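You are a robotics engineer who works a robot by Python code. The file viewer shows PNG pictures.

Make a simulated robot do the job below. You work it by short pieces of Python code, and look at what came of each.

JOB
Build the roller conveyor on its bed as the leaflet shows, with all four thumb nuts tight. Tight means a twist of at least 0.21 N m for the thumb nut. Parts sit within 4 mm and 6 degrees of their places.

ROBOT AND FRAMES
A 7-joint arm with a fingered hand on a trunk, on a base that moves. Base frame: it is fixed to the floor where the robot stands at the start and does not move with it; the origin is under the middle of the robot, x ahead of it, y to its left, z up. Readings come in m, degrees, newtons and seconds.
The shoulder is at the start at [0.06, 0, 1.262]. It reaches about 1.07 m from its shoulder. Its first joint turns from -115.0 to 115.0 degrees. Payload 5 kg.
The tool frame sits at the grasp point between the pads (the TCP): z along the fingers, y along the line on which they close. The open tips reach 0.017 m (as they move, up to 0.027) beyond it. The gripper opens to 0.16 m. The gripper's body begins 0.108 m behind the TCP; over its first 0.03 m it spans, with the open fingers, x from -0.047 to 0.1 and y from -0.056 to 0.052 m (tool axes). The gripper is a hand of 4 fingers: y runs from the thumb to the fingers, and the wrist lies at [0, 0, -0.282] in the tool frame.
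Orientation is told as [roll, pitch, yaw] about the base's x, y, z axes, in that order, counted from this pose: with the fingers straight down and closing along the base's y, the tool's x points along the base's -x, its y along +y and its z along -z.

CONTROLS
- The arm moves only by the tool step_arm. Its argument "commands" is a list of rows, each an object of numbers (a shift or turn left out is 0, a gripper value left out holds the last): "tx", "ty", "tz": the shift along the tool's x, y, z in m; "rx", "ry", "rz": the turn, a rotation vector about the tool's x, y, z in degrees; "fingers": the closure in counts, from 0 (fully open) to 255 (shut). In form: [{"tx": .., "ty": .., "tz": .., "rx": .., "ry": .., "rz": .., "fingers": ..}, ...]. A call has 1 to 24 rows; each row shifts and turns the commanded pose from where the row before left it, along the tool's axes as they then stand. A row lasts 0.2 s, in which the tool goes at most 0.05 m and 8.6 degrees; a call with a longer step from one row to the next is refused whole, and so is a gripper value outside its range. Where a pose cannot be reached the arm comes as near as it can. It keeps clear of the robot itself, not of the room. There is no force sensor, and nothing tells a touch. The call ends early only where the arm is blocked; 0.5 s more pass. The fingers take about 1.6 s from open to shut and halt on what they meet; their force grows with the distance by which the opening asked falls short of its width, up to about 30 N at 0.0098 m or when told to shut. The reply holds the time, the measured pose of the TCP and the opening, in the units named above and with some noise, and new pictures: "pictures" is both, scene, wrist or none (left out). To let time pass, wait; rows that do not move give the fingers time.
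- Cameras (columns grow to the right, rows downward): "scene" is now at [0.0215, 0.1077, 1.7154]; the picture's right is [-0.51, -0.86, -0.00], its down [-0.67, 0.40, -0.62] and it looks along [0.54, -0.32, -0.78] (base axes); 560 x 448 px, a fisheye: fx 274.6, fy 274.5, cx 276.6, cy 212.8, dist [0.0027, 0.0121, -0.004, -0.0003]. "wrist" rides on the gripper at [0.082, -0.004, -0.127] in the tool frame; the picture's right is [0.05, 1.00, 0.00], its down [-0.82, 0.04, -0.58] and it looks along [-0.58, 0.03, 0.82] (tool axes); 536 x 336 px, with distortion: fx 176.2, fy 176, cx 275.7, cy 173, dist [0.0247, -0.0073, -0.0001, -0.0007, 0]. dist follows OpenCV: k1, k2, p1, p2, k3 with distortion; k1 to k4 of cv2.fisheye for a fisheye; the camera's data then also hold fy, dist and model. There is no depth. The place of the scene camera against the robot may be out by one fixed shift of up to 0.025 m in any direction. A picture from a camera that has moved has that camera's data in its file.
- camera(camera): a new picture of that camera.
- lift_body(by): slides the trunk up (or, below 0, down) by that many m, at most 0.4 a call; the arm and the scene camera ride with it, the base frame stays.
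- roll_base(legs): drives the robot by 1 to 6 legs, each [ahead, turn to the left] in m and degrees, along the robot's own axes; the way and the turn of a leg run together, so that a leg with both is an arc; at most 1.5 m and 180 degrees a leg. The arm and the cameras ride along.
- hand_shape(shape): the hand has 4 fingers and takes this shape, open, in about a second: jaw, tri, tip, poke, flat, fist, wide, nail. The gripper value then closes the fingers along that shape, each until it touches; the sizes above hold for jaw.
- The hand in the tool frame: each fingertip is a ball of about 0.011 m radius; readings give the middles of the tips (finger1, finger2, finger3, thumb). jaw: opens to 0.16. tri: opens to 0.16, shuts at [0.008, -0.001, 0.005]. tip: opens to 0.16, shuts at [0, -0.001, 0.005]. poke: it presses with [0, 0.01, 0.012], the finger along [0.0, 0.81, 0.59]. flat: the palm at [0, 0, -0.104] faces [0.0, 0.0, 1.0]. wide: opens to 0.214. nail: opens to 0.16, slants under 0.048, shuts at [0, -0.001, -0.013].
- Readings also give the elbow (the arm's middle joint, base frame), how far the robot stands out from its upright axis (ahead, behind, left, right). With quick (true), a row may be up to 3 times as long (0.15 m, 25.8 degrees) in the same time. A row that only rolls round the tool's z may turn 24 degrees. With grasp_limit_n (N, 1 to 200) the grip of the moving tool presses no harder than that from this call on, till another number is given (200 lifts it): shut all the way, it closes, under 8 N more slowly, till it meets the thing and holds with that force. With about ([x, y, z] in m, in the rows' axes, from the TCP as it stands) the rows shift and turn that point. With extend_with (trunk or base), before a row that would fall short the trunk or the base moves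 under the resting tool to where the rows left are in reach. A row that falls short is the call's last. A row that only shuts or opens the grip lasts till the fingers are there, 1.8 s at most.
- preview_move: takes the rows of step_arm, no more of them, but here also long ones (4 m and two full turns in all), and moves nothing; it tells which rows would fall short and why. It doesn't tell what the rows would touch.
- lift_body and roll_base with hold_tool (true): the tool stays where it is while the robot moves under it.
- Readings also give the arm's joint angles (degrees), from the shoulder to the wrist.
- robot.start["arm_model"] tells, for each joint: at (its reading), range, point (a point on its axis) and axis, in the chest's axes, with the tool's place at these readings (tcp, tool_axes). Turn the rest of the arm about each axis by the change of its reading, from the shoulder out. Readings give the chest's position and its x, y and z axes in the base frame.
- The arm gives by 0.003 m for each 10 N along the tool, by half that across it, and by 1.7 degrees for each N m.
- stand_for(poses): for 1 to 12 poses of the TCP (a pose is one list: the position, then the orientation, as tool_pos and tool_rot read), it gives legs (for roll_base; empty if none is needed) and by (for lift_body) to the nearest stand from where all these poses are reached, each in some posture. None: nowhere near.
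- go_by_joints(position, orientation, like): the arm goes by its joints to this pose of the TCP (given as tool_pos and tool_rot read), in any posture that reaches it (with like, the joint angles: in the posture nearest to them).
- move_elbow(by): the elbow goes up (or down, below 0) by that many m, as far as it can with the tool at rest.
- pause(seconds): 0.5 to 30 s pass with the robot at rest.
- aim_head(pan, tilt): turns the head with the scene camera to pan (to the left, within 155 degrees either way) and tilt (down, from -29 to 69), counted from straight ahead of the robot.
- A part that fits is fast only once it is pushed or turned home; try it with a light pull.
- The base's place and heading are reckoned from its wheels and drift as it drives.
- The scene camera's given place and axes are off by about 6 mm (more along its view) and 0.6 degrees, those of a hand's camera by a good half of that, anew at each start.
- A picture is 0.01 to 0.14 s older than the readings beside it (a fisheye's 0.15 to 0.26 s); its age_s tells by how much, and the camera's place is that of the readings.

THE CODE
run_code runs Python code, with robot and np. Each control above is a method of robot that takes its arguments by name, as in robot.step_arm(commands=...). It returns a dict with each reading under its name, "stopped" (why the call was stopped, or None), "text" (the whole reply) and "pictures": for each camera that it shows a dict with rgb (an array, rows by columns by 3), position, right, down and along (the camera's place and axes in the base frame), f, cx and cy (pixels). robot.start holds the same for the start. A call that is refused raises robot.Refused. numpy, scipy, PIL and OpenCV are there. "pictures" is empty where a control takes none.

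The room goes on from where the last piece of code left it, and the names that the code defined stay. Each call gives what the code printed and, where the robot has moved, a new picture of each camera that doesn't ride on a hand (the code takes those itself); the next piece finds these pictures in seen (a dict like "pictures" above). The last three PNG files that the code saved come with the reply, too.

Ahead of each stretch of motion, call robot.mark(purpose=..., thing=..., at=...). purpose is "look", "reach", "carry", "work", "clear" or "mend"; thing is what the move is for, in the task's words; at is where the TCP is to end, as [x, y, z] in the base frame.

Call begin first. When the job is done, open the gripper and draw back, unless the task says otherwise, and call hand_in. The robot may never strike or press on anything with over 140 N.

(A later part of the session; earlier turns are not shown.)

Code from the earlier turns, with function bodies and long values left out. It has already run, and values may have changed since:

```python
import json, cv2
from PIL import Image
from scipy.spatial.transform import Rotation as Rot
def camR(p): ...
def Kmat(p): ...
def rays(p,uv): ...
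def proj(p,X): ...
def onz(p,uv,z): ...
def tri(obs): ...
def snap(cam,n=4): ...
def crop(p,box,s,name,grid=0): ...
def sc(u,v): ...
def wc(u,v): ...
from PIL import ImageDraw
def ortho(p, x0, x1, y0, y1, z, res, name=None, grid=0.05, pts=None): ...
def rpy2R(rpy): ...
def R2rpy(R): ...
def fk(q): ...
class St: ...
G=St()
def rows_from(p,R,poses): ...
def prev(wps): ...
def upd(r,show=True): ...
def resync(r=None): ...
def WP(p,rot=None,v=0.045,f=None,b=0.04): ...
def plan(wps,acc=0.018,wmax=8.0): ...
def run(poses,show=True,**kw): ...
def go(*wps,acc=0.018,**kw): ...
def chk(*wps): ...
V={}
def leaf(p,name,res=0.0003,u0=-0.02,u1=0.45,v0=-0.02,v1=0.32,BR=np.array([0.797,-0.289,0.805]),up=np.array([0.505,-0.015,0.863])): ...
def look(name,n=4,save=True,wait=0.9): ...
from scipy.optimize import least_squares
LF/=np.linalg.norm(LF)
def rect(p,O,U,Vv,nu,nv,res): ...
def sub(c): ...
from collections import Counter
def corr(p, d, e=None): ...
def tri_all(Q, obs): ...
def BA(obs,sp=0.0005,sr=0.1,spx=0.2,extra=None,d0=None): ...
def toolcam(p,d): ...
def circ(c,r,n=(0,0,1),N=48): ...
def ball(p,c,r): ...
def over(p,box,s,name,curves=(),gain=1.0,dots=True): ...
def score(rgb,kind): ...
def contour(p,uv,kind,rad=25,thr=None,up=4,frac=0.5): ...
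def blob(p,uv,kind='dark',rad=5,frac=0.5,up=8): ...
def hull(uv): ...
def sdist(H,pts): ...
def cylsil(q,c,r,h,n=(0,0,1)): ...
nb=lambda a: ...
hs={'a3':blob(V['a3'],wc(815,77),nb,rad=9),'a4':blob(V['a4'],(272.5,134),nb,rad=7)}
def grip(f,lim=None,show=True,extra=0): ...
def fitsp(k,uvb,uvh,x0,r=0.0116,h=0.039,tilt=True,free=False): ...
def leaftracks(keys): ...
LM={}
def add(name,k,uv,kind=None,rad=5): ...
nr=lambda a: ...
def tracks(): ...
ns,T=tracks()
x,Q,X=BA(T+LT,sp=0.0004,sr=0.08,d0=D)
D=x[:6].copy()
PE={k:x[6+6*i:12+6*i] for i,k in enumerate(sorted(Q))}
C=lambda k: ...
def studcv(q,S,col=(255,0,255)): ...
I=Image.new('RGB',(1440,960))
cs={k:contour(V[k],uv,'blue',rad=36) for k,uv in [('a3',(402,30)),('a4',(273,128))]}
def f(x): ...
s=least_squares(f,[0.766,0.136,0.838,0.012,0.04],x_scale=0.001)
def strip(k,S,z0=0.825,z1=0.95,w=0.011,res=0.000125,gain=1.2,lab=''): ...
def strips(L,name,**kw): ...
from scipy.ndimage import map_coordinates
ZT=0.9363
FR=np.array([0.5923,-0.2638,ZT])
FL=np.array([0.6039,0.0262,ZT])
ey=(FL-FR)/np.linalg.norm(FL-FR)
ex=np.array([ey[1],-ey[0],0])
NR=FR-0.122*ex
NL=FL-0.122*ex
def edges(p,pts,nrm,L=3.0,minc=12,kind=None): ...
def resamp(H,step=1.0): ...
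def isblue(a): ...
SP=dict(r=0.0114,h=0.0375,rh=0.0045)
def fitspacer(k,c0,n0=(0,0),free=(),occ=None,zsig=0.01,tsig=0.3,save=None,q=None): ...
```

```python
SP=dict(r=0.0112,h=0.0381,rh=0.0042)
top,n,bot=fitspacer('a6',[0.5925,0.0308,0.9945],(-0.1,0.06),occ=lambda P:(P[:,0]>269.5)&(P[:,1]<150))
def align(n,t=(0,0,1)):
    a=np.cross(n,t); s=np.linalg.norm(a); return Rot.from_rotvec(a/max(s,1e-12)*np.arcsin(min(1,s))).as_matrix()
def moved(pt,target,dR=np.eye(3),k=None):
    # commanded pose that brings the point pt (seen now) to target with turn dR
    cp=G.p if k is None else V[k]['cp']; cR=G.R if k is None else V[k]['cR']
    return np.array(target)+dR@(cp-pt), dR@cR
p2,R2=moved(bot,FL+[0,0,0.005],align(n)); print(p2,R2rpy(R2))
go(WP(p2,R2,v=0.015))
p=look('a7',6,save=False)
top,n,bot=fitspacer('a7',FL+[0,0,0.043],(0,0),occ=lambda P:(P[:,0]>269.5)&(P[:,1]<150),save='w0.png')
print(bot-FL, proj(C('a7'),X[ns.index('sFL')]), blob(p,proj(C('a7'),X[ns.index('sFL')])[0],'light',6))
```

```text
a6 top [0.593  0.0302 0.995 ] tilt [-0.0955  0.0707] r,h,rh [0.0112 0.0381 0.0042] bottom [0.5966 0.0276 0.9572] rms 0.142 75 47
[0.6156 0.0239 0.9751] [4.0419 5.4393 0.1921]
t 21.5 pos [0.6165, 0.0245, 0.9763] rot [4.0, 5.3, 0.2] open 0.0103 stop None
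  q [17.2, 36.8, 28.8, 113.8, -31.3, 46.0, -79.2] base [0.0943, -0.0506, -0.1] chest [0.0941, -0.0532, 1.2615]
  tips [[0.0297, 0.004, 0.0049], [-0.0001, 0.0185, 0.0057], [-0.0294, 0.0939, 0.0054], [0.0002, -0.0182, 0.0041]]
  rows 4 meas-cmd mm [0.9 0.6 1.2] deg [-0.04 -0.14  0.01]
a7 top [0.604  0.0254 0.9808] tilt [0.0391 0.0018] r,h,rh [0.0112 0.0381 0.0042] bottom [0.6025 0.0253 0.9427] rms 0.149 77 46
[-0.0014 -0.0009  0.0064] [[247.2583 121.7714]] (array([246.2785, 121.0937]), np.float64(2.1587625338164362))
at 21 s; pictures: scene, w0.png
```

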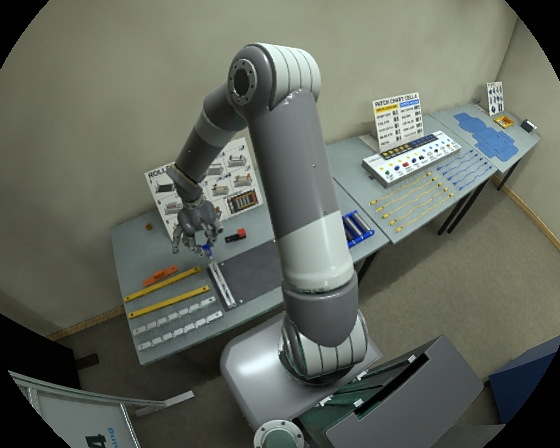

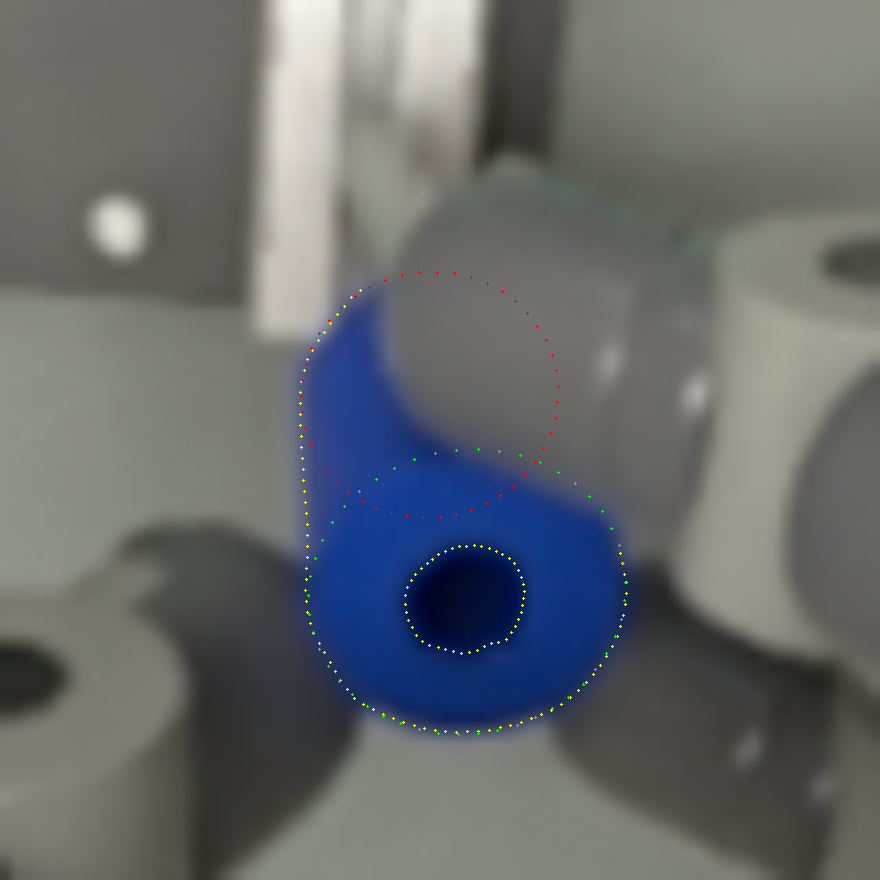

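```python
MAP={n:dict(X=X[i].copy()) for i,n in enumerate(ns)}
SC={'light':lambda a:a.mean(-1),'nr':lambda a:-a[...,0],'gold':lambda a:(a[...,0]-a[...,2]),'dark':lambda a:-a.mean(-1),'nb':lambda a:-a[...,2]}
def setlm(n,kind,r,Xn=None):
    MAP.setdefault(n,{}); MAP[n].update(kind=kind,r=r,on=True)
    if Xn is not None: MAP[n]['X']=np.array(Xn,float)
for n in('sFR','sFL','sNR'): setlm(n,'light',0.004)
setlm('sNL','light',0.004,MAP['sNR']['X']+0.22*ey)
for n in('y1R','eR'): setlm(n,'nr',0.005)
for n in('nA','nB','nC','nD'): setlm(n,'gold',0.015)
q=C('a6')
setlm('y1L','nr',0.005,onz(q,[wc(978,215)],0.8115)[0]); setlm('y2L','nr',0.005,onz(q,[wc(919,292)],0.8115)[0]); setlm('y2R','nr',0.005,onz(C('a1'),[wc(907,221)],0.8115)[0])
setlm('eL','nr',0.005,onz(C('a4'),[wc(845,120)],0.805)[0]); setlm('r2R','dark',0.005,onz(q,[wc(655,62)],0.82)[0])
for n in('FR','sp0'): MAP[n]['on']=False
def handm(p):
    q=toolcam(p,D); m=np.zeros((336,536),np.uint8)
    cv2.fillPoly(m,[np.array([(80,336),(105,260),(215,262),(220,305),(260,288),(340,290),(340,250),(470,250),(520,336)])],255)
    for j,t in enumerate(p.get('tips',robot.start['fingertips'])):
        t=np.array(t); sg=-1 if j==3 else 1
        ch=[(t,0.014),(t+[0,sg*0.026,-0.018],0.016),(np.array([t[0],sg*(0.035+0.6*abs(t[1])),-0.05]),0.018),(np.array([t[0],sg*0.045,-0.10]),0.02)]
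        for (a,ra),(b,rb) in zip(ch[:-1],ch[1:]):
            cv2.fillConvexPoly(m,np.round(hull(np.r_[proj(q,ball(q,a,ra)),proj(q,ball(q,b,rb))])).astype(np.int32),255)
    return m
def meas(q,Xl,kind,r,res=0.0002,mask=None):
    c=(Xl-q['position'])@camR(q)
    if c[2]<0.05: return None
    uv=proj(q,Xl)[0]
    if not(6<uv[0]<530 and 6<uv[1]<330): return None
    R=r+max(0.004,c[2]/176*2.8); Xc=Xl.copy()
    for it in range(3):
        n=int(R/res); im,uvs=rect(q,Xc-np.array([n*res,n*res,0]),np.array([1.,0,0]),np.array([0,1.,0]),2*n+1,2*n+1,res)
        yy,xx=np.mgrid[-n:n+1,-n:n+1]; rr=np.hypot(xx,yy)*res; ins=rr<R
        if uvs[ins].min()<0 or uvs[ins][:,0].max()>535 or uvs[ins][:,1].max()>335: return None
        if mask is not None and mask[uvs[ins][:,1].astype(int),uvs[ins][:,0].astype(int)].mean()>20: return None
        s=SC[kind](im.astype(np.float32)); bg=np.median(s[(rr>R*0.85)&ins]); pk=np.percentile(s[rr<r],70)
        if pk-bg<12: return None
        nl,l=cv2.connectedComponents(((s>bg+0.5*(pk-bg))&ins).astype(np.uint8)); cnt=np.bincount(l[rr<r*1.2],minlength=2);cnt[0]=0; m=l==cnt.argmax()
        if cnt.max()==0: return None
        if kind=='gold':
            cs,_=cv2.findContours(m.astype(np.uint8),cv2.RETR_EXTERNAL,cv2.CHAIN_APPROX_NONE); m=cv2.fillPoly(np.zeros(m.shape,np.uint8),cs,1)>0
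        Xc=Xc+np.array([xx[m].mean(),yy[m].mean(),0])*res
    if (m&(rr>R-2*res)).sum()>3: return None
    re=np.sqrt(m.sum()/np.pi)*res
    if not 0.65<re/r<1.5: return None
    return proj(q,Xc)[0],Xc,re
def observe(k,maxd=3.5):
    q=C(k); mk=handm(V[k]); got=[]
    for n,L in MAP.items():
        if not L.get('on'): continue
        m=meas(q,L['X'],L['kind'],L['r'],mask=mk)
        if m and np.linalg.norm(m[0]-proj(q,L['X'])[0])<maxd: LM.setdefault(n,{})[k]=m[0]; got.append(n)
        elif k in LM.get(n,{}): del LM[n][k]
    return got
for k in ['w0','w1','a1','a2','a3','a4','a5','a6','a7']: print(k,observe(k,6))
LT=leaftracks(['a1','a2','a3','a4','a5','a6','a7']); print(Counter(k for o in LT for k,_ in o))
LM.pop('FR',None)
def fullBA(sp=0.0005,sr=0.15,show=False):
    global D,ns,X,XL
    ns,T=tracks(); x,Q,Xa=BA(T+LT,sp=sp,sr=sr,d0=D); D=x[:6].copy(); PE.update({k:x[6+6*i:12+6*i] for i,k in enumerate(sorted(Q))})
    X=Xa[:len(ns)]; XL=Xa[len(ns):]
    for n,Xi in zip(ns,X):
        MAP.setdefault(n,{})['X']=Xi.copy()
        if show: print(n,Xi,{k:np.round(proj(Q[k],Xi)[0]-uv,2).tolist() for k,uv in LM[n].items()})
fullBA(show=True)
im=V['a7']['rgb'].copy(); im[handm(V['a7'])>0]//=2
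over(dict(rgb=im),(0,0,536,336),2,'w0.png',[(l['a7'],(255,0,255)) for l in LM.values() if 'a7' in l]+[(uv,(0,255,0)) for o in LT for k,uv in o if k=='a7'])
```

```text
w0 ['sFR', 'sNR', 'nA', 'nB', 'nC']
w1 ['sNR', 'nA', 'nB', 'nC']
a1 ['sFR', 'sFL', 'y1R', 'nA', 'nB', 'nC', 'y2R', 'eL']
a2 ['nA']
a3 []
a4 ['eR', 'nD', 'eL']
a5 ['eR', 'nD', 'eL']
a6 ['sFR', 'sFL', 'y1R', 'nA', 'nB', 'y1L', 'y2L', 'r2R']
a7 ['sFR', 'sFL', 'y1R', 'nA', 'nB', 'y1L', 'y2L', 'r2R']
Counter({'a2': 54, 'a3': 53, 'a1': 35, 'a6': 24, 'a7': 19, 'a5': 11, 'a4': 8})
mount mm [ 0.4535 -2.0709  2.3901] +- [3.7384 1.2269 1.6388] deg [-0.3186  0.0806 -0.0579] +- [0.1785 0.0957 0.1416] rms px 0.14735959884118727 med 0.030071017781352793
   a1 [-0.12 -0.11  0.32] [-0.01  0.02  0.1 ]
   a2 [-0.1  -0.12 -0.23] [ 0.04 -0.06 -0.13]
   a3 [0.22 0.14 0.14] [ 0.03 -0.06  0.01]
   a4 [ 0.03  0.42 -0.72] [ 0.11  0.07 -0.05]
   a5 [-0.37 -0.45  0.78] [-0.03 -0.04 -0.03]
   a6 [ 0.08 -0.58 -0.38] [-0.12 -0.02  0.09]
   a7 [0.32 0.76 0.15] [ 0.08 -0.03  0.05]
   w0 [-0.03 -0.03 -0.05] [-0.06  0.03  0.04]
   w1 [-0.03 -0.02 -0.02] [-0.    0.06 -0.07]
sFR [ 0.6135 -0.2297  0.8047] {'w0': [-0.0, -0.02], 'a1': [0.0, 0.04], 'a6': [0.05, -0.0], 'a7': [-0.07, -0.03]}
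sFL [ 0.6225 -0.0101  0.8035] {'a1': [-0.07, 0.15], 'a6': [-0.07, -0.07], 'a7': [0.08, -0.01]}
sNR [ 0.4482 -0.2224  0.8017] {'w0': [-0.04, -0.03], 'w1': [0.04, 0.03]}
y1R [0.5582 0.0936 0.8113] {'a1': [0.14, -0.17], 'a6': [-0.06, -0.0], 'a7': [0.04, 0.07]}
eR [0.6967 0.1691 0.8034] {'a4': [-0.01, 0.03], 'a5': [0.0, -0.02]}
nA [ 0.7823 -0.3191  0.8103] {'w0': [0.0, 0.01], 'w1': [-0.02, 0.0], 'a1': [-0.07, -0.01], 'a6': [-0.02, 0.04], 'a2': [0.08, -0.1], 'a7': [-0.05, 0.14]}
nB [ 0.7112 -0.3591  0.8099] {'w0': [0.02, 0.03], 'w1': [0.01, -0.02], 'a1': [-0.03, -0.11], 'a6': [0.02, 0.03], 'a7': [0.01, 0.16]}
nC [ 0.7194 -0.5431  0.8099] {'w0': [0.03, 0.03], 'w1': [-0.03, -0.01], 'a1': [0.01, -0.01]}
nD [0.9468 0.207  0.8087] {'a4': [0.06, -0.01], 'a5': [-0.06, 0.01]}
sp0 [0.7681 0.1355 0.8379] {'a3': [-0.02, 0.05], 'a4': [0.0, -0.02]}
eL [0.6914 0.2928 0.8012] {'a1': [-0.03, -0.06], 'a4': [-0.06, 0.04], 'a5': [0.08, -0.02]}
y1L [0.5867 0.3822 0.8112] {'a6': [-0.01, -0.01], 'a7': [0.01, 0.01]}
y2L [0.6573 0.3795 0.8121] {'a6': [-0.03, -0.03], 'a7': [0.03, 0.03]}
r2R [0.5029 0.0902 0.8227] {'a6': [-0.08, -0.07], 'a7': [0.08, 0.07]}
at 21 s; pictures: w0.png
```

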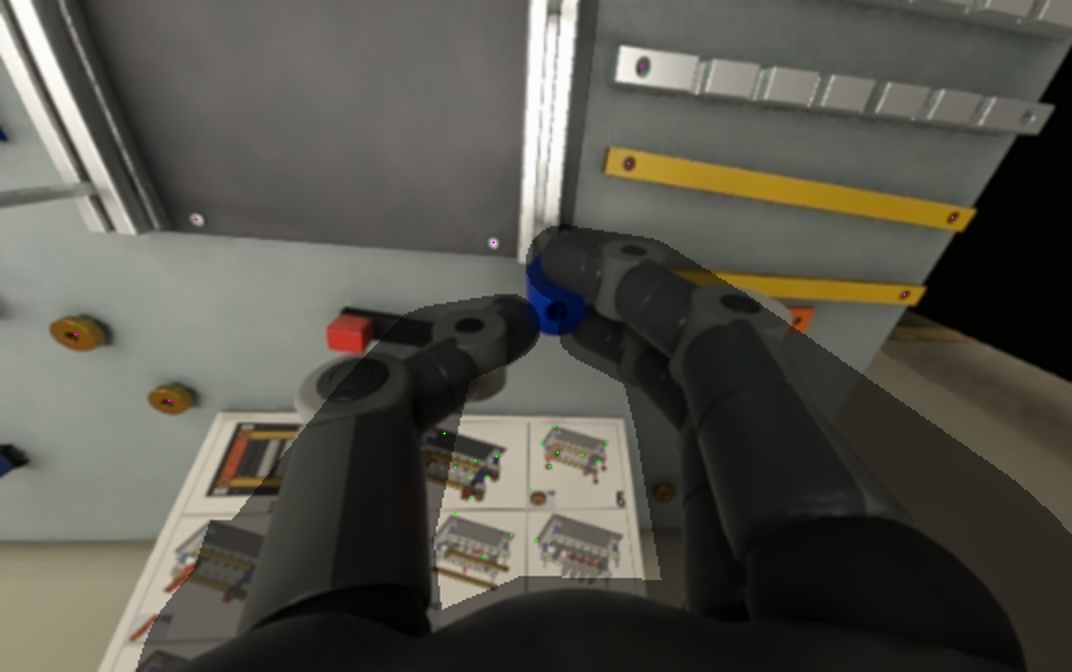

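```python
def prune():
    global LT
    out=[]
    for o,Xi in zip(LT,XL):
        e=[np.linalg.norm(proj(C(k),Xi)[0]-uv) for k,uv in o]
        if max(e)<0.35: out.append(o)
    print('pruned',len(LT)-len(out)); LT=out
prune(); fullBA(sp=0.0006,sr=0.12)
print({n:MAP[n]['X'] for n in('sFR','sFL','sNR')})
sh=(MAP['sFR']['X']+MAP['sFL']['X'])/2-np.array([0.6203,-0.1197,0.8041]); print(sh)
FR=np.array([0.5923,-0.2638,ZT])+sh;FL=np.array([0.6039,0.0262,ZT])+sh;NR=FR-0.122*ex; NL=FL-0.122*ex
strips([('FL','a1',FL),('FL','a6',FL),('FL','a7',FL),('FR','a1',FR),('FR','a6',FR),('FR','a7',FR),('NR','w1',NR),('NL','w1',NL)],'w0.png')
top,n,bot=fitspacer('a7',FL+[0,0,0.043],(0,0),occ=lambda P:(P[:,0]>269.5)&(P[:,1]<150)); print(FL,bot-FL)
```

```text
pruned 1
mount mm [ 0.3204 -1.8375  2.4936] +- [3.7856 1.3448 1.6535] deg [-0.2916  0.0795 -0.0531] +- [0.1745 0.0935 0.1372] rms px 0.05091946373691512 med 0.028079306663400416
   a1 [-0.14 -0.07  0.38] [-0.    0.01  0.09]
   a2 [-0.1  -0.27 -0.26] [ 0.05 -0.06 -0.1 ]
   a3 [0.28 0.16 0.17] [ 0.01 -0.02  0.02]
   a4 [-0.1   0.45 -0.83] [ 0.08  0.06 -0.05]
   a5 [-0.44 -0.56  0.9 ] [-0.03 -0.02 -0.03]
   a6 [ 0.15 -0.56 -0.42] [-0.11 -0.03  0.08]
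   a7 [0.45 0.93 0.16] [ 0.07 -0.02  0.03]
   w0 [-0.04 -0.05 -0.06] [-0.04  0.01  0.03]
   w1 [-0.05 -0.03 -0.04] [ 0.    0.05 -0.06]
{'sFR': array([ 0.6137, -0.2298,  0.8047]), 'sFL': array([ 0.6227, -0.0101,  0.8036]), 'sNR': array([ 0.4483, -0.2225,  0.8017])}
[-0.0021 -0.0002  0.    ]
a7 top [0.6025 0.0267 0.9815] tilt [0.0389 0.0018] r,h,rh [0.0112 0.0381 0.0042] bottom [0.6011 0.0267 0.9434] rms 0.149 77 46
[0.6018 0.026  0.9363] [-0.0007  0.0007  0.0071]
at 21 s; pictures: w0.png
```

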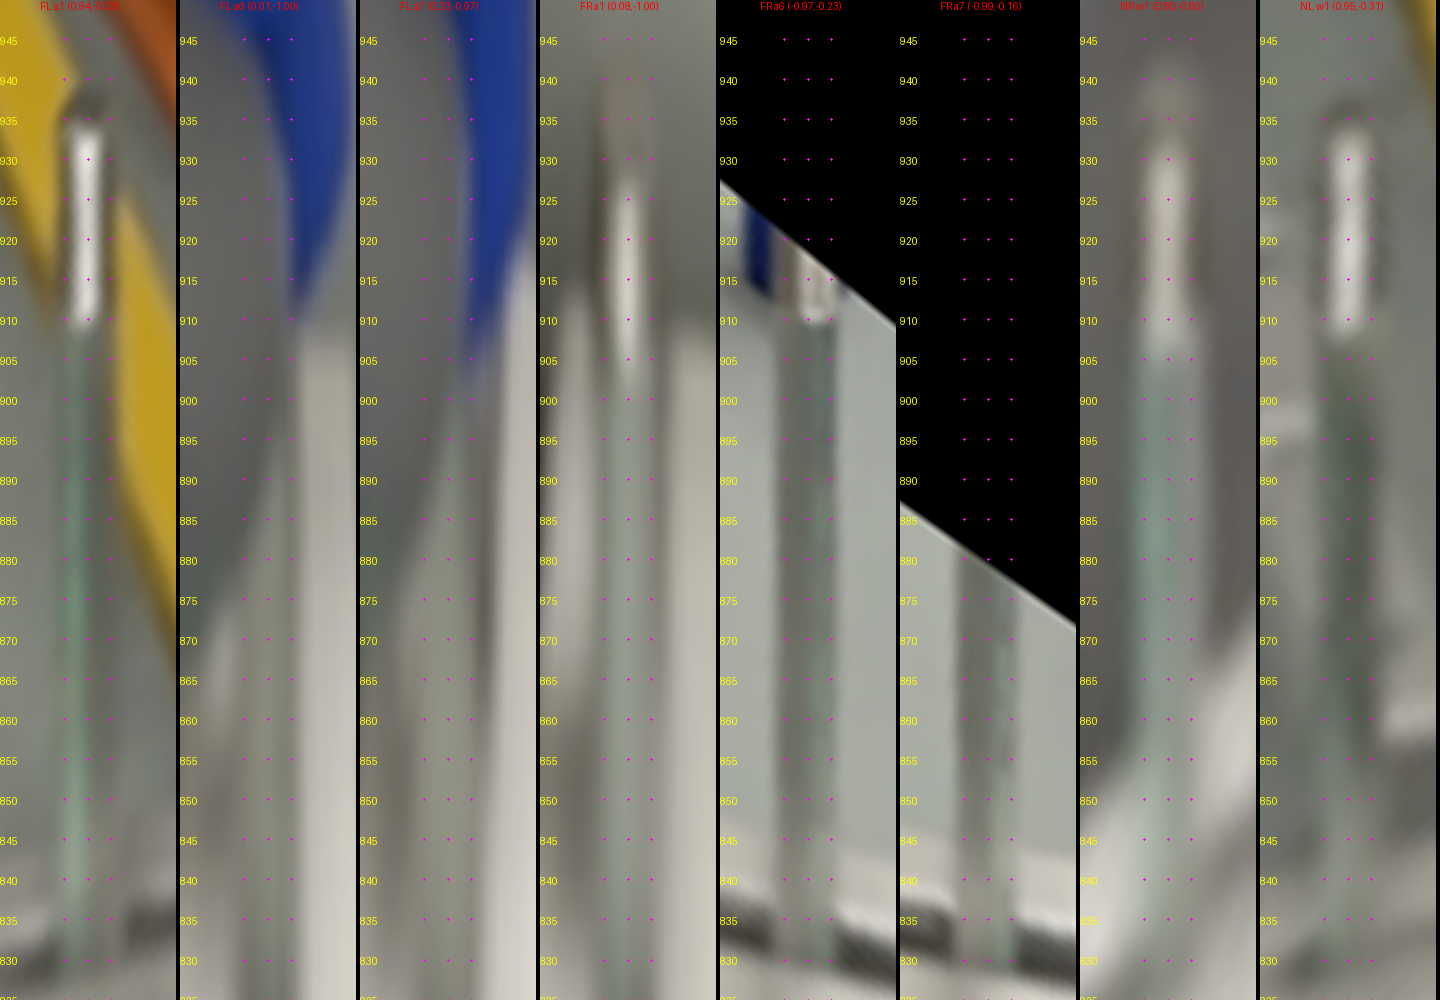

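```python
FL=np.array([0.6017,0.0263,ZT]);FR=np.array([0.5904,-0.2639,ZT]);NR=FR-0.122*ex; NL=FL-0.122*ex
# leaflet plane and reference patches from the frozen map
cL=XL.mean(0); nL=np.linalg.svd(XL-cL)[2][2]; LF2=LF-nL*(LF@nL);LF2/=np.linalg.norm(LF2); UP2=np.cross(nL,LF2); UP2*=np.sign(UP2[2])
LEAF=[(Xi.copy(),o[0][0]) for o,Xi in zip(LT,XL)]
def patch(q,Xi,h,U=None,W=None,res=0.001):
    U=LF2 if U is None else U; W=UP2 if W is None else W
    im,uv=rect(q,Xi-h*res*(U+W),U,W,2*h+1,2*h+1,res); return cv2.GaussianBlur(cv2.cvtColor(im,cv2.COLOR_RGB2GRAY).astype(np.float32),(0,0),1.0),uv
LEAFP=[patch(C(k),Xi,12)[0] for Xi,k in LEAF]
def leafobs(q,mk,h=18):
    out=[]
    for (Xi,_),t in zip(LEAF,LEAFP):
        c=(Xi-q['position'])@camR(q)
        if c[2]<0.05 or c[2]>0.62 or np.hypot(c[0],c[1])/c[2]>1.7: continue
        g,uv=patch(q,Xi,h); u=uv[h-12:h+13,h-12:h+13]
        if u.min()<1 or u[...,0].max()>534 or u[...,1].max()>334 or mk[u[...,1].astype(int),u[...,0].astype(int)].mean()>10: continue
        s=sub(cv2.matchTemplate(g,t,cv2.TM_CCOEFF_NORMED))
        if s and s[2]>0.8: out.append((Xi,proj(q,Xi+0.001*((s[0]-h+12)*LF2+(s[1]-h+12)*UP2))[0]))
    return out
def locate(k,sp=0.0008,sr=0.12,show=True,e0=None,maxd=3.5):
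    PE[k]=np.zeros(6) if e0 is None else np.array(e0,float); e00=PE[k].copy()
    got=observe(k,maxd); lo=leafobs(C(k),handm(V[k]))
    Xs=np.array([MAP[n]['X'] for n in got]+[a for a,b in lo]).reshape(-1,3); U=np.array([LM[n][k] for n in got]+[b for a,b in lo]).reshape(-1,2)
    w=np.r_[[0.12]*len(got),[0.1*max(1,np.sqrt(len(lo)/3))]*len(lo)][:,None]
    def f(e):
        r=((proj(corr(V[k],D,e),Xs)-U)/w).ravel() if len(Xs) else np.zeros(0)
        return np.r_[r/np.sqrt(np.sqrt(1+(r/2)**2)),(e-e00)[:3]/sp,(e-e00)[3:]/np.radians(sr)]
    s=least_squares(f,e00,x_scale=0.001); PE[k]=s.x
    if show:
        r=proj(C(k),Xs)-U if len(Xs) else np.zeros((1,2))
        print(k,'located',got,len(lo),'mm',np.round(s.x[:3]*1e3,2),'deg',np.round(np.degrees(s.x[3:]),2),'res',np.round(np.linalg.norm(r,axis=1)[:len(got)],2),round(float(np.median(np.linalg.norm(r,axis=1))),2))
    return C(k)
go(WP(G.p+(FL+[0,0,0.0025]-bot),v=0.01))
p=look('a8',6,save=False); locate('a8')
top,n,bot=fitspacer('a8',FL+[0,0,0.041],(0.03,0),occ=lambda P:(P[:,0]>269.5)&(P[:,1]<150),save='w0.png'); print(bot-FL)
print(C('a8')['position']-C('a7')['position'], V['a8']['cp']-V['a7']['cp'])
```

```text
t 22.2 pos [0.6157, 0.0241, 0.9693] rot [3.9, 5.4, 0.2] open 0.0086 stop None
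  q [16.8, 37.5, 28.4, 113.8, -31.6, 45.2, -78.6] base [0.0943, -0.0506, -0.1] chest [0.0945, -0.0534, 1.2612]
  tips [[0.0298, 0.0029, 0.0042], [-0.0001, 0.0185, 0.0057], [-0.0294, 0.0939, 0.0054], [0.0002, -0.0182, 0.0041]]
  rows 1 meas-cmd mm [-0.6  0.5 -1.2] deg [-0.14 -0.04  0.02]
a8 located ['sFR', 'sFL', 'y1R', 'nA', 'nB', 'y1L', 'y2L', 'r2R'] 23 mm [-0.08 -0.56  0.67] deg [-0.01  0.03  0.02] res [0.11 0.04 0.15 0.11 0.22 0.02 0.09 0.04] 0.13
a8 top [0.6024 0.0272 0.9758] tilt [0.1133 0.0131] r,h,rh [0.0112 0.0381 0.0042] bottom [0.5981 0.0267 0.9379] rms 0.153 78 46
[-0.0036  0.0004  0.0016]
[-0.      0.0001 -0.0064] [ 0.0006 -0.0004 -0.0046]
at 22 s; pictures: scene, w0.png
```

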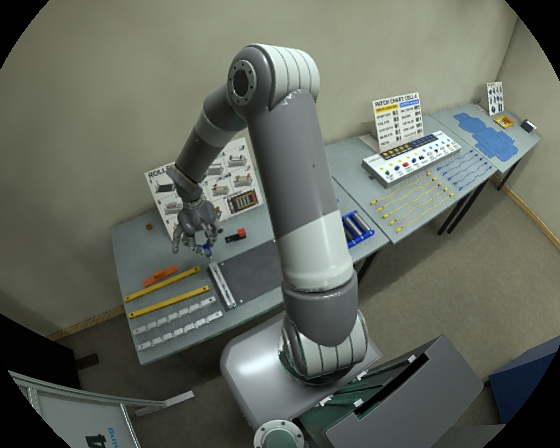

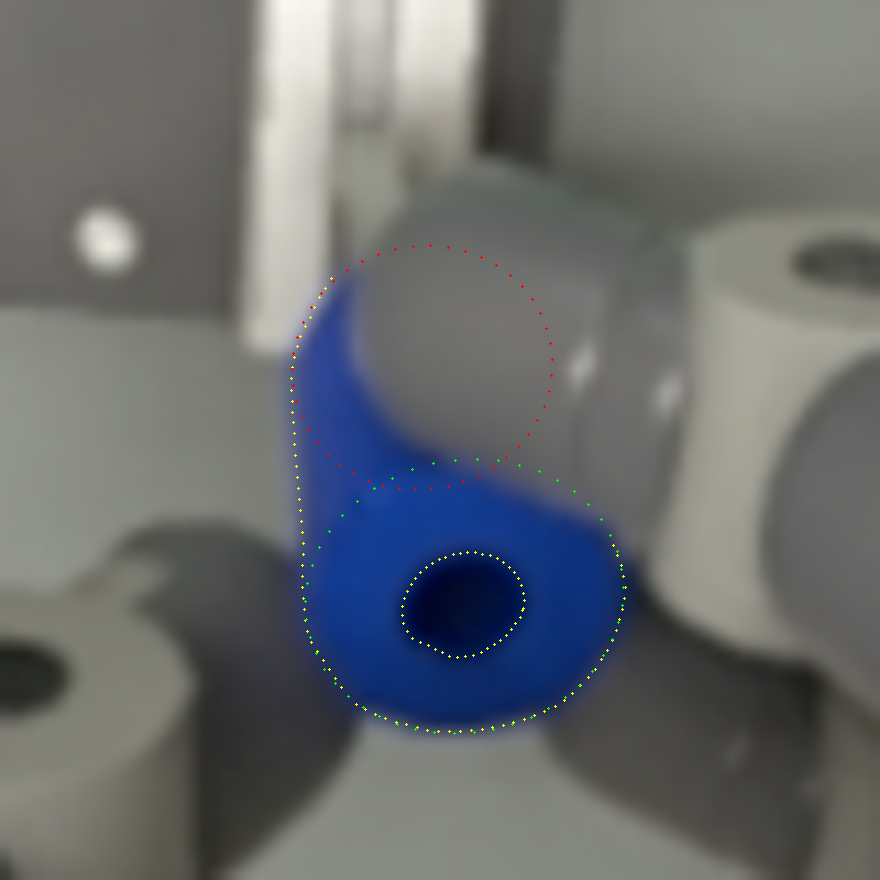

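```python
p2,R2=moved(bot,FL+[0,0,0.003],align(np.array([0.07,0.01,1])))
run(plan([WP(p2,R2,v=0.01)]),grasp_limit_n=4)
def occ1(P): return (P[:,0]>267.5)&(P[:,1]<150)
p=look('a9',6,save=False); locate('a9')
top,n,bot=fitspacer('a9',FL+[0,0,0.041],(0.04,0),occ=occ1,save='w0.png'); print(bot-FL)
r=upd(robot.pause(seconds=0.5))
p=look('a10',6,save=False,wait=0); locate('a10')
top,n,bot=fitspacer('a10',top,n[:2],occ=occ1); print(bot-FL)
```

```text
t 23.3 pos [0.6162, 0.0242, 0.973] rot [4.6, 1.3, 0.4] open 0.008 stop None
  q [17.6, 35.2, 28.6, 117.3, -30.9, 38.9, -76.2] base [0.0943, -0.0506, -0.1] chest [0.0943, -0.0532, 1.2614]
  tips [[0.0302, 0.0044, 0.0065], [0.0003, 0.0188, 0.0069], [-0.0305, 0.1059, -0.0032], [0.0003, -0.0182, 0.0044]]
  rows 3 meas-cmd mm [-1.3  1.4  0. ] deg [-0.   -0.12  0.17]
a9 located ['sFR', 'sFL', 'y1R', 'nA', 'y1L', 'y2L', 'eL', 'r2R'] 27 mm [-0.03 -1.25 -0.  ] deg [-0.07 -0.05  0.11] res [0.1  0.3  0.11 0.14 0.02 0.1  0.07 0.09] 0.15
a9 top [0.6035 0.0267 0.9764] tilt [0.1083 0.0104] r,h,rh [0.0112 0.0381 0.0042] bottom [0.5994 0.0263 0.9385] rms 0.156 79 44
[-0.0023 -0.      0.0022]
t 23.8 pos [0.6162, 0.024, 0.973] rot [4.5, 1.4, 0.2] open 0.0079 stop None
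  q [17.6, 35.2, 28.6, 117.3, -30.9, 39.0, -76.2] base [0.0943, -0.0506, -0.1] chest [0.0943, -0.0534, 1.2614]
  tips [[0.0302, 0.0044, 0.0065], [0.0003, 0.0188, 0.0069], [-0.0289, 0.1101, -0.0028], [0.0003, -0.0182, 0.0044]]
a10 located ['sFR', 'sFL', 'y1R', 'nA', 'nB', 'y1L', 'y2L', 'eL', 'r2R'] 28 mm [ 0.2 -1.1  0. ] deg [-0.08 -0.04  0.12] res [0.07 0.18 0.06 0.17 0.1  0.03 0.09 0.04 0.07] 0.13
a10 top [0.6035 0.0265 0.9764] tilt [0.1078 0.0063] r,h,rh [0.0112 0.0381 0.0042] bottom [0.5994 0.0262 0.9386] rms 0.159 79 44
[-0.0023 -0.0001  0.0023]
at 24 s; pictures: scene, w0.png
```

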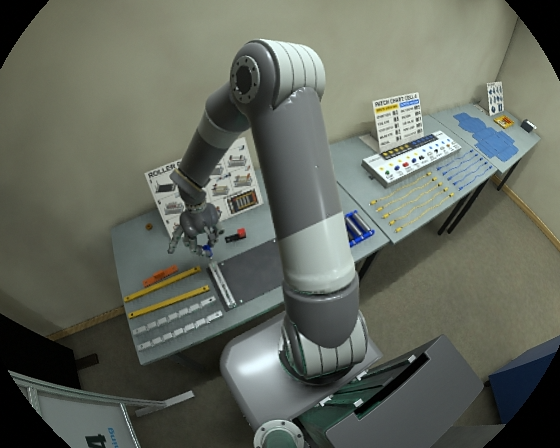

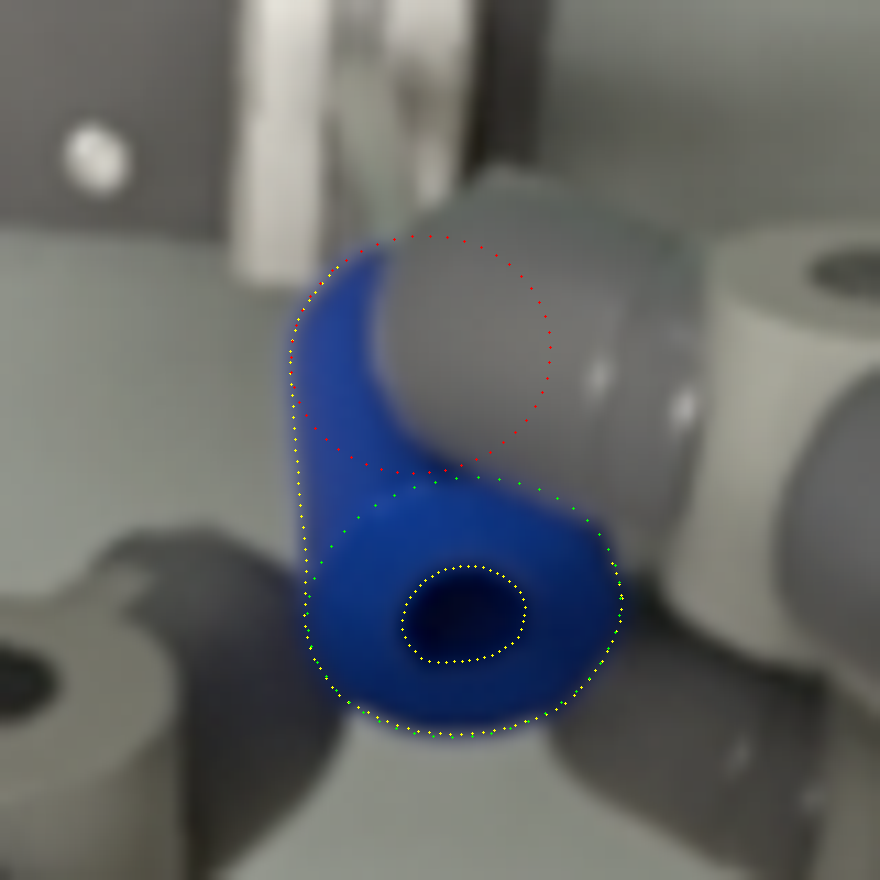

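```python
p2,R2=moved(bot,FL+[0,0,0.005],align(n))
go(WP(p2+[0,0,0.007],R2,v=0.01,b=0),WP(p2,v=0.005))
p=look('a11',6,save=False); locate('a11')
top,n,bot=fitspacer('a11',FL+[0,0,0.043],(0.0,0),occ=occ1,save='w0.png'); print(bot-FL)
```

```text
t 25.4 pos [0.6162, 0.0242, 0.9788] rot [5.1, -4.8, 0.2] open 0.0078 stop None
  q [17.6, 31.4, 27.8, 123.0, -30.4, 29.0, -71.3] base [0.0943, -0.0506, -0.1] chest [0.0943, -0.0533, 1.2614]
  tips [[0.0302, 0.0044, 0.0065], [0.0003, 0.0188, 0.0069], [-0.0289, 0.1101, -0.0028], [0.0003, -0.0182, 0.0044]]
  rows 6 meas-cmd mm [0.2 1.5 1.4] deg [ 0.16 -0.07 -0.  ]
a11 located ['sFR', 'sFL', 'y1R', 'nA', 'nB', 'y1L', 'y2L', 'eL'] 28 mm [-0.15 -1.12  0.54] deg [ 0.09 -0.07  0.05] res [0.15 0.11 0.08 0.25 0.2  0.06 0.09 0.09] 0.12
a11 top [0.6019 0.0267 0.9804] tilt [-0.0385  0.0021] r,h,rh [0.0112 0.0381 0.0042] bottom [0.6033 0.0267 0.9423] rms 0.158 78 45
[0.0016 0.0004 0.006 ]
at 25 s; pictures: scene, w0.png
```

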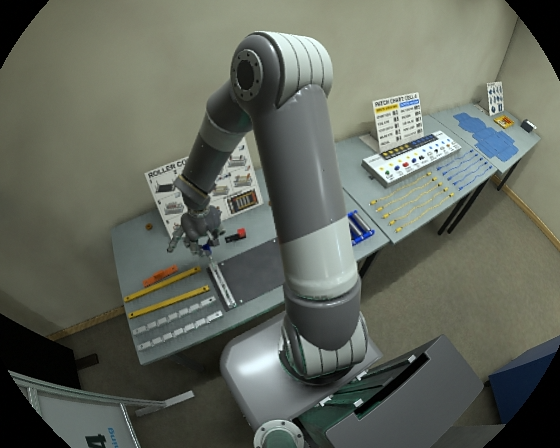

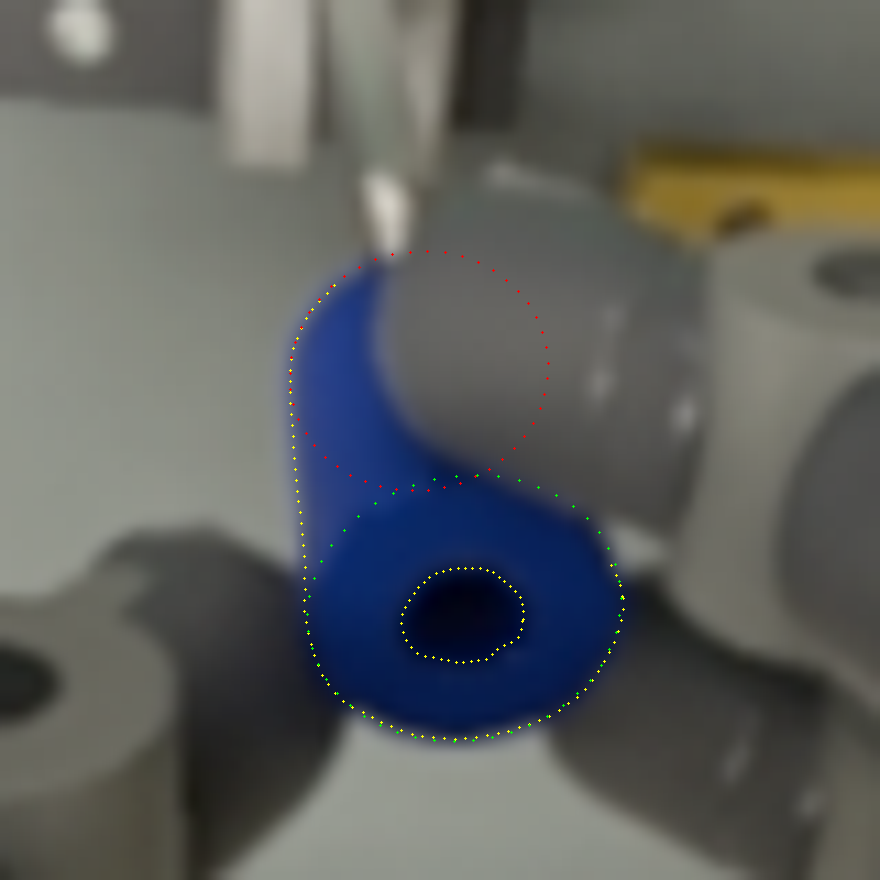

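```python
for k in('a3','a4'): fitspacer(k,MAP['sp0']['X'],free=('r','h','rh'),zsig=1e-5,tsig=1e-5)
fitspacer('a5',MAP['sp0']['X']+[-0.001,0.001,0],free=('r','h','rh'),zsig=1e-5,tsig=1e-5)
SP=dict(r=0.0115,h=0.039,rh=0.0043)
for k,z,t in [('a7',0.978,0.04),('a8',0.972,0.1),('a9',0.973,0.1),('a11',0.977,-0.03)]:
    top,n,bot=fitspacer(k,[0.604,0.0267,z],(t,0),occ=occ1); print('   off',(bot-FL)*1000)
strips([('FL','a11',FL),('FR','a11',FR),('FL','a9',FL),('FR','a9',FR),('FL','a1',FL)],'w0.png')
```

```text
a3 top [0.7682 0.1355 0.8381] tilt [-0.  0.] r,h,rh [0.0116 0.0392 0.0045] bottom [0.7682 0.1355 0.7988] rms 0.08 123 47
a4 top [0.7682 0.1352 0.8381] tilt [-0.  0.] r,h,rh [0.0116 0.0387 0.0043] bottom [0.7682 0.1352 0.7994] rms 0.183 82 33
a5 top [0.7677 0.1359 0.8381] tilt [-0. -0.] r,h,rh [0.0115 0.0389 0.0043] bottom [0.7677 0.1359 0.7991] rms 0.229 122 45
a7 top [0.6041 0.0271 0.9781] tilt [0.0339 0.0031] r,h,rh [0.0115 0.039  0.0043] bottom [0.6028 0.027  0.9391] rms 0.141 76 46
   off [1.0665 0.7049 2.8258]
a8 top [0.6039 0.0276 0.9725] tilt [0.1148 0.0131] r,h,rh [0.0115 0.039  0.0043] bottom [0.5995 0.0271 0.9338] rms 0.152 78 46
   off [-2.223   0.7936 -2.5336]
a9 top [0.6052 0.0271 0.9732] tilt [0.1096 0.0105] r,h,rh [0.0115 0.039  0.0043] bottom [0.601  0.0267 0.9344] rms 0.154 79 44
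   off [-0.7491  0.4041 -1.8935]
a11 top [0.6039 0.0272 0.9774] tilt [-0.0371  0.0021] r,h,rh [0.0115 0.039  0.0043] bottom [0.6054 0.0271 0.9384] rms 0.157 78 45
   off [3.6894 0.827  2.1261]
at 25 s; pictures: w0.png
```

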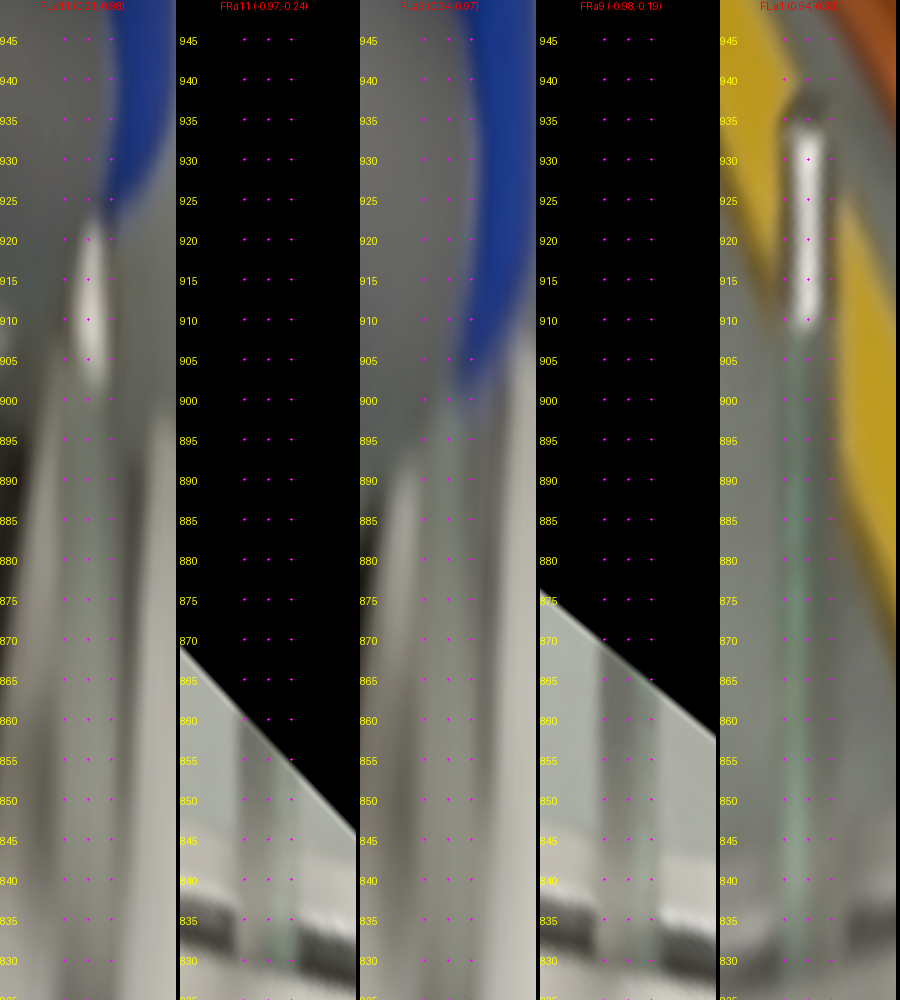

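```python
p2,R2=moved(bot,np.array([0.6007,0.0267,ZT+0.004]),align(n))
go(WP(p2,R2,v=0.006,b=0),WP(p2-[0,0,0.018],v=0.005))
p=look('a12',6,save=False); locate('a12')
top,n,bot=fitspacer('a12',FL+[0,0,0.025],(0.0,0),occ=occ1,save='w0.png'); print(bot-FL)
```

```text
t 26.9 pos [0.6117, 0.0224, 0.9611] rot [5.0, -2.4, 0.1] open 0.0091 stop None
  q [16.9, 34.3, 26.9, 121.6, -31.1, 30.1, -71.5] base [0.0943, -0.0506, -0.1] chest [0.0944, -0.0534, 1.2614]
  tips [[0.0302, 0.0044, 0.0065], [0.0, 0.0192, 0.0061], [-0.0298, 0.1086, -0.0032], [0.0003, -0.0182, 0.0044]]
  rows 6 meas-cmd mm [-1.1  0.2  0.2] deg [-0.07  0.21 -0.11]
a12 located ['sFR', 'sFL', 'y1R', 'nA', 'y1L', 'y2L', 'eL', 'r2R'] 28 mm [-0.03 -1.18 -0.36] deg [ 0.06 -0.03  0.02] res [0.1  0.19 0.05 0.17 0.08 0.11 0.12 0.1 ] 0.16
a12 top [0.6005 0.0255 0.9597] tilt [-0.0152 -0.0027] r,h,rh [0.0115 0.039  0.0043] bottom [0.6011 0.0256 0.9207] rms 0.148 77 45
[-0.0006 -0.0007 -0.0156]
at 27 s; pictures: scene, w0.png
```

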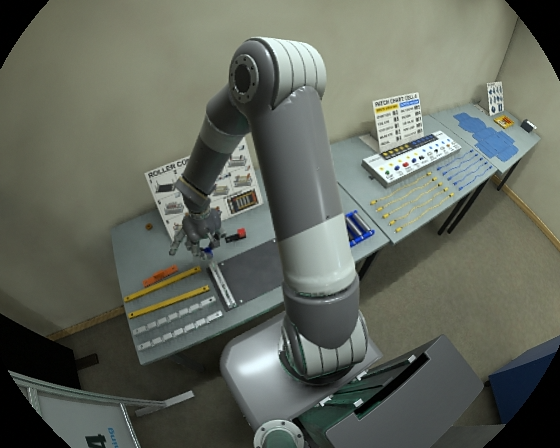

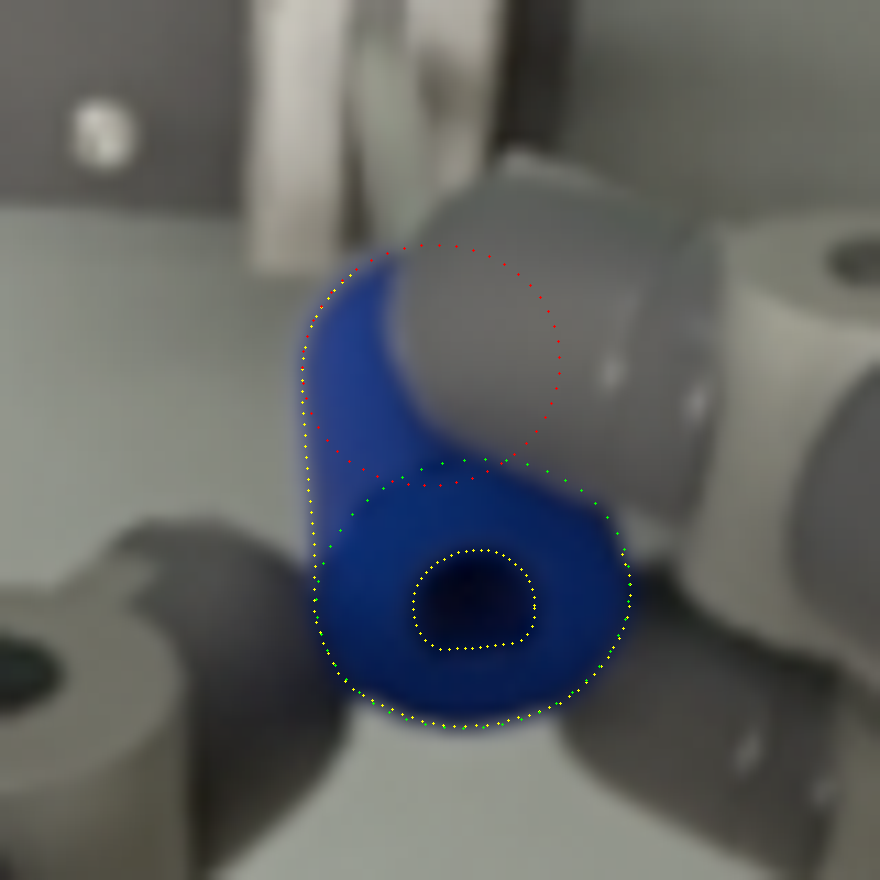

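```python
go(WP(G.p+[0.0003,0.0005,-0.085],v=0.02))
p=look('a13',4,save=False,wait=0.3); locate('a13')
robot.mark(purpose='clear',thing='spacer',at=[0.62,0.0,0.98])
r=upd(robot.hand_shape(shape='tip')); G.f=0
p=look('a14',4,save=False); locate('a14')
over(V['a13'],(200,90,360,220),5,'w0.png',gain=1.3); crop(p,(0,0,536,336),2,'w1.png')
```

```text
t 28.6 pos [0.6114, 0.0223, 0.8755] rot [4.9, -2.4, 0.1] open 0.0092 stop None
  q [9.7, 44.8, 18.4, 119.4, -34.2, 19.1, -63.7] base [0.0943, -0.0506, -0.1] chest [0.0942, -0.0534, 1.2614]
  tips [[0.0302, 0.0044, 0.0065], [0.0002, 0.0182, 0.0057], [-0.0291, 0.1098, -0.0045], [0.0003, -0.0182, 0.0044]]
  rows 6 meas-cmd mm [-1.7 -0.4 -0.4] deg [-0.17  0.21 -0.12]
a13 located ['sFR', 'sFL', 'y1R', 'y2L', 'eL'] 19 mm [-0.3  -1.58 -0.7 ] deg [-0.04  0.07  0.05] res [0.01 0.08 0.09 0.84 0.23] 0.14
t 29.5 pos [0.6117, 0.0223, 0.8752] rot [5.0, -2.6, 0.3] open 0.1599 stop None
  q [9.7, 44.8, 18.3, 119.4, -34.2, 19.0, -63.7] base [0.0943, -0.0506, -0.1] chest [0.0943, -0.0534, 1.2614]
  tips [[0.0307, 0.1209, -0.0116], [0.0003, 0.0871, 0.0073], [-0.0299, 0.1239, -0.0147], [0.0002, -0.0857, 0.0068]]
a14 located ['sFR', 'sFL', 'y1R', 'y2R'] 14 mm [-0.11 -1.78 -0.58] deg [-0.02  0.08  0.06] res [0.15 0.26 0.07 1.71] 0.18
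at 29 s; pictures: scene, w0.png, w1.png
```

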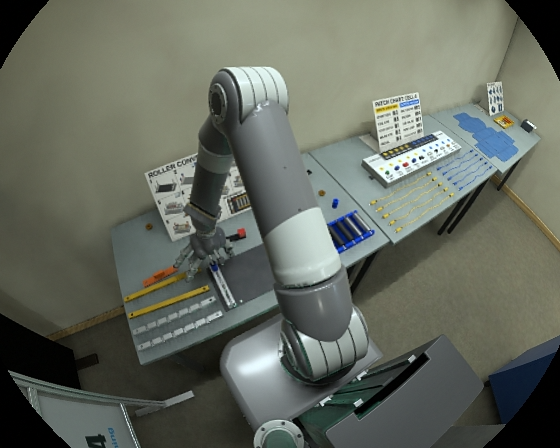

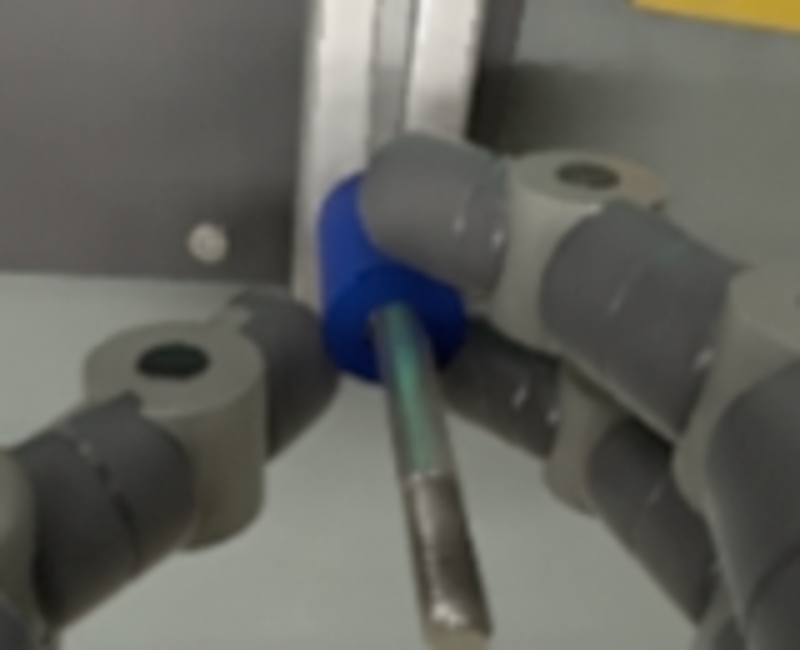

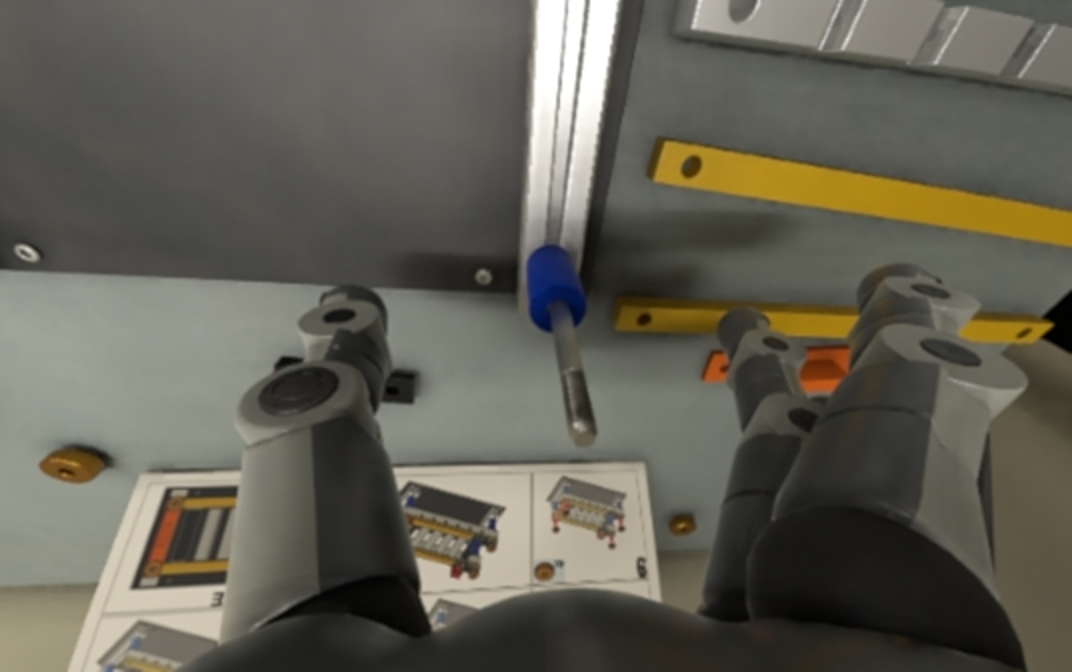

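```python
def sptop(k,uv,z=0.838): return onz(C(k),[blob(V[k],uv,nb,rad=5)[0]],z)[0]
SPS=[sptop('a1',wc(232,181)),sptop('a1',wc(367,187)),sptop('a1',wc(391,244))]; print(SPS)
top,n,bot=fitspacer('a14',[0.6015,0.026,0.872],tsig=1e-4,occ=lambda P:(abs(P[:,0]-281)<9)&(P[:,1]>150))
strips([('FL','a14',FL),('FL','a13',FL)],'w0.png',z0=0.86)
s2=SPS[1]
robot.mark(purpose='reach',thing='spacer',at=[s2[0],s2[1],0.83])
go(WP([0.611,0.022,0.985],[2,-1,0],b=0.03),WP([0.62,-0.36,0.985],[0,0,0],f=120,b=0.06),WP([s2[0],s2[1],0.885],f=175))
p=look('b1',4); locate('b1')
```

```text
[array([ 0.633, -0.55 ,  0.838]), array([ 0.631 , -0.4346,  0.838 ]), array([ 0.686 , -0.4278,  0.838 ])]
a14 top [0.6018 0.0257 0.8723] tilt [-0.  0.] r,h,rh [0.0115 0.039  0.0043] bottom [0.6018 0.0257 0.8333] rms 0.156 100 33
t 33.9 pos [0.6308, -0.4341, 0.8848] rot [-0.1, 0.0, 0.1] open 0.0502 stop None
  q [52.0, 56.6, 19.3, 87.7, -37.6, 46.5, -123.4] base [0.0943, -0.0506, -0.1] chest [0.0943, -0.0536, 1.2614]
  tips [[0.0304, 0.124, -0.0141], [-0.0005, 0.0365, 0.0067], [-0.0296, 0.1246, -0.0152], [-0.0007, -0.0387, 0.0039]]
  rows 16 meas-cmd mm [-0.2  0.5 -0.2] deg [-0.1 -0.   0.1]
b1 located [] 0 mm [0. 0. 0.] deg [0. 0. 0.] res [] 0.0
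at 34 s; pictures: scene, w0.png, w_b1.png
```

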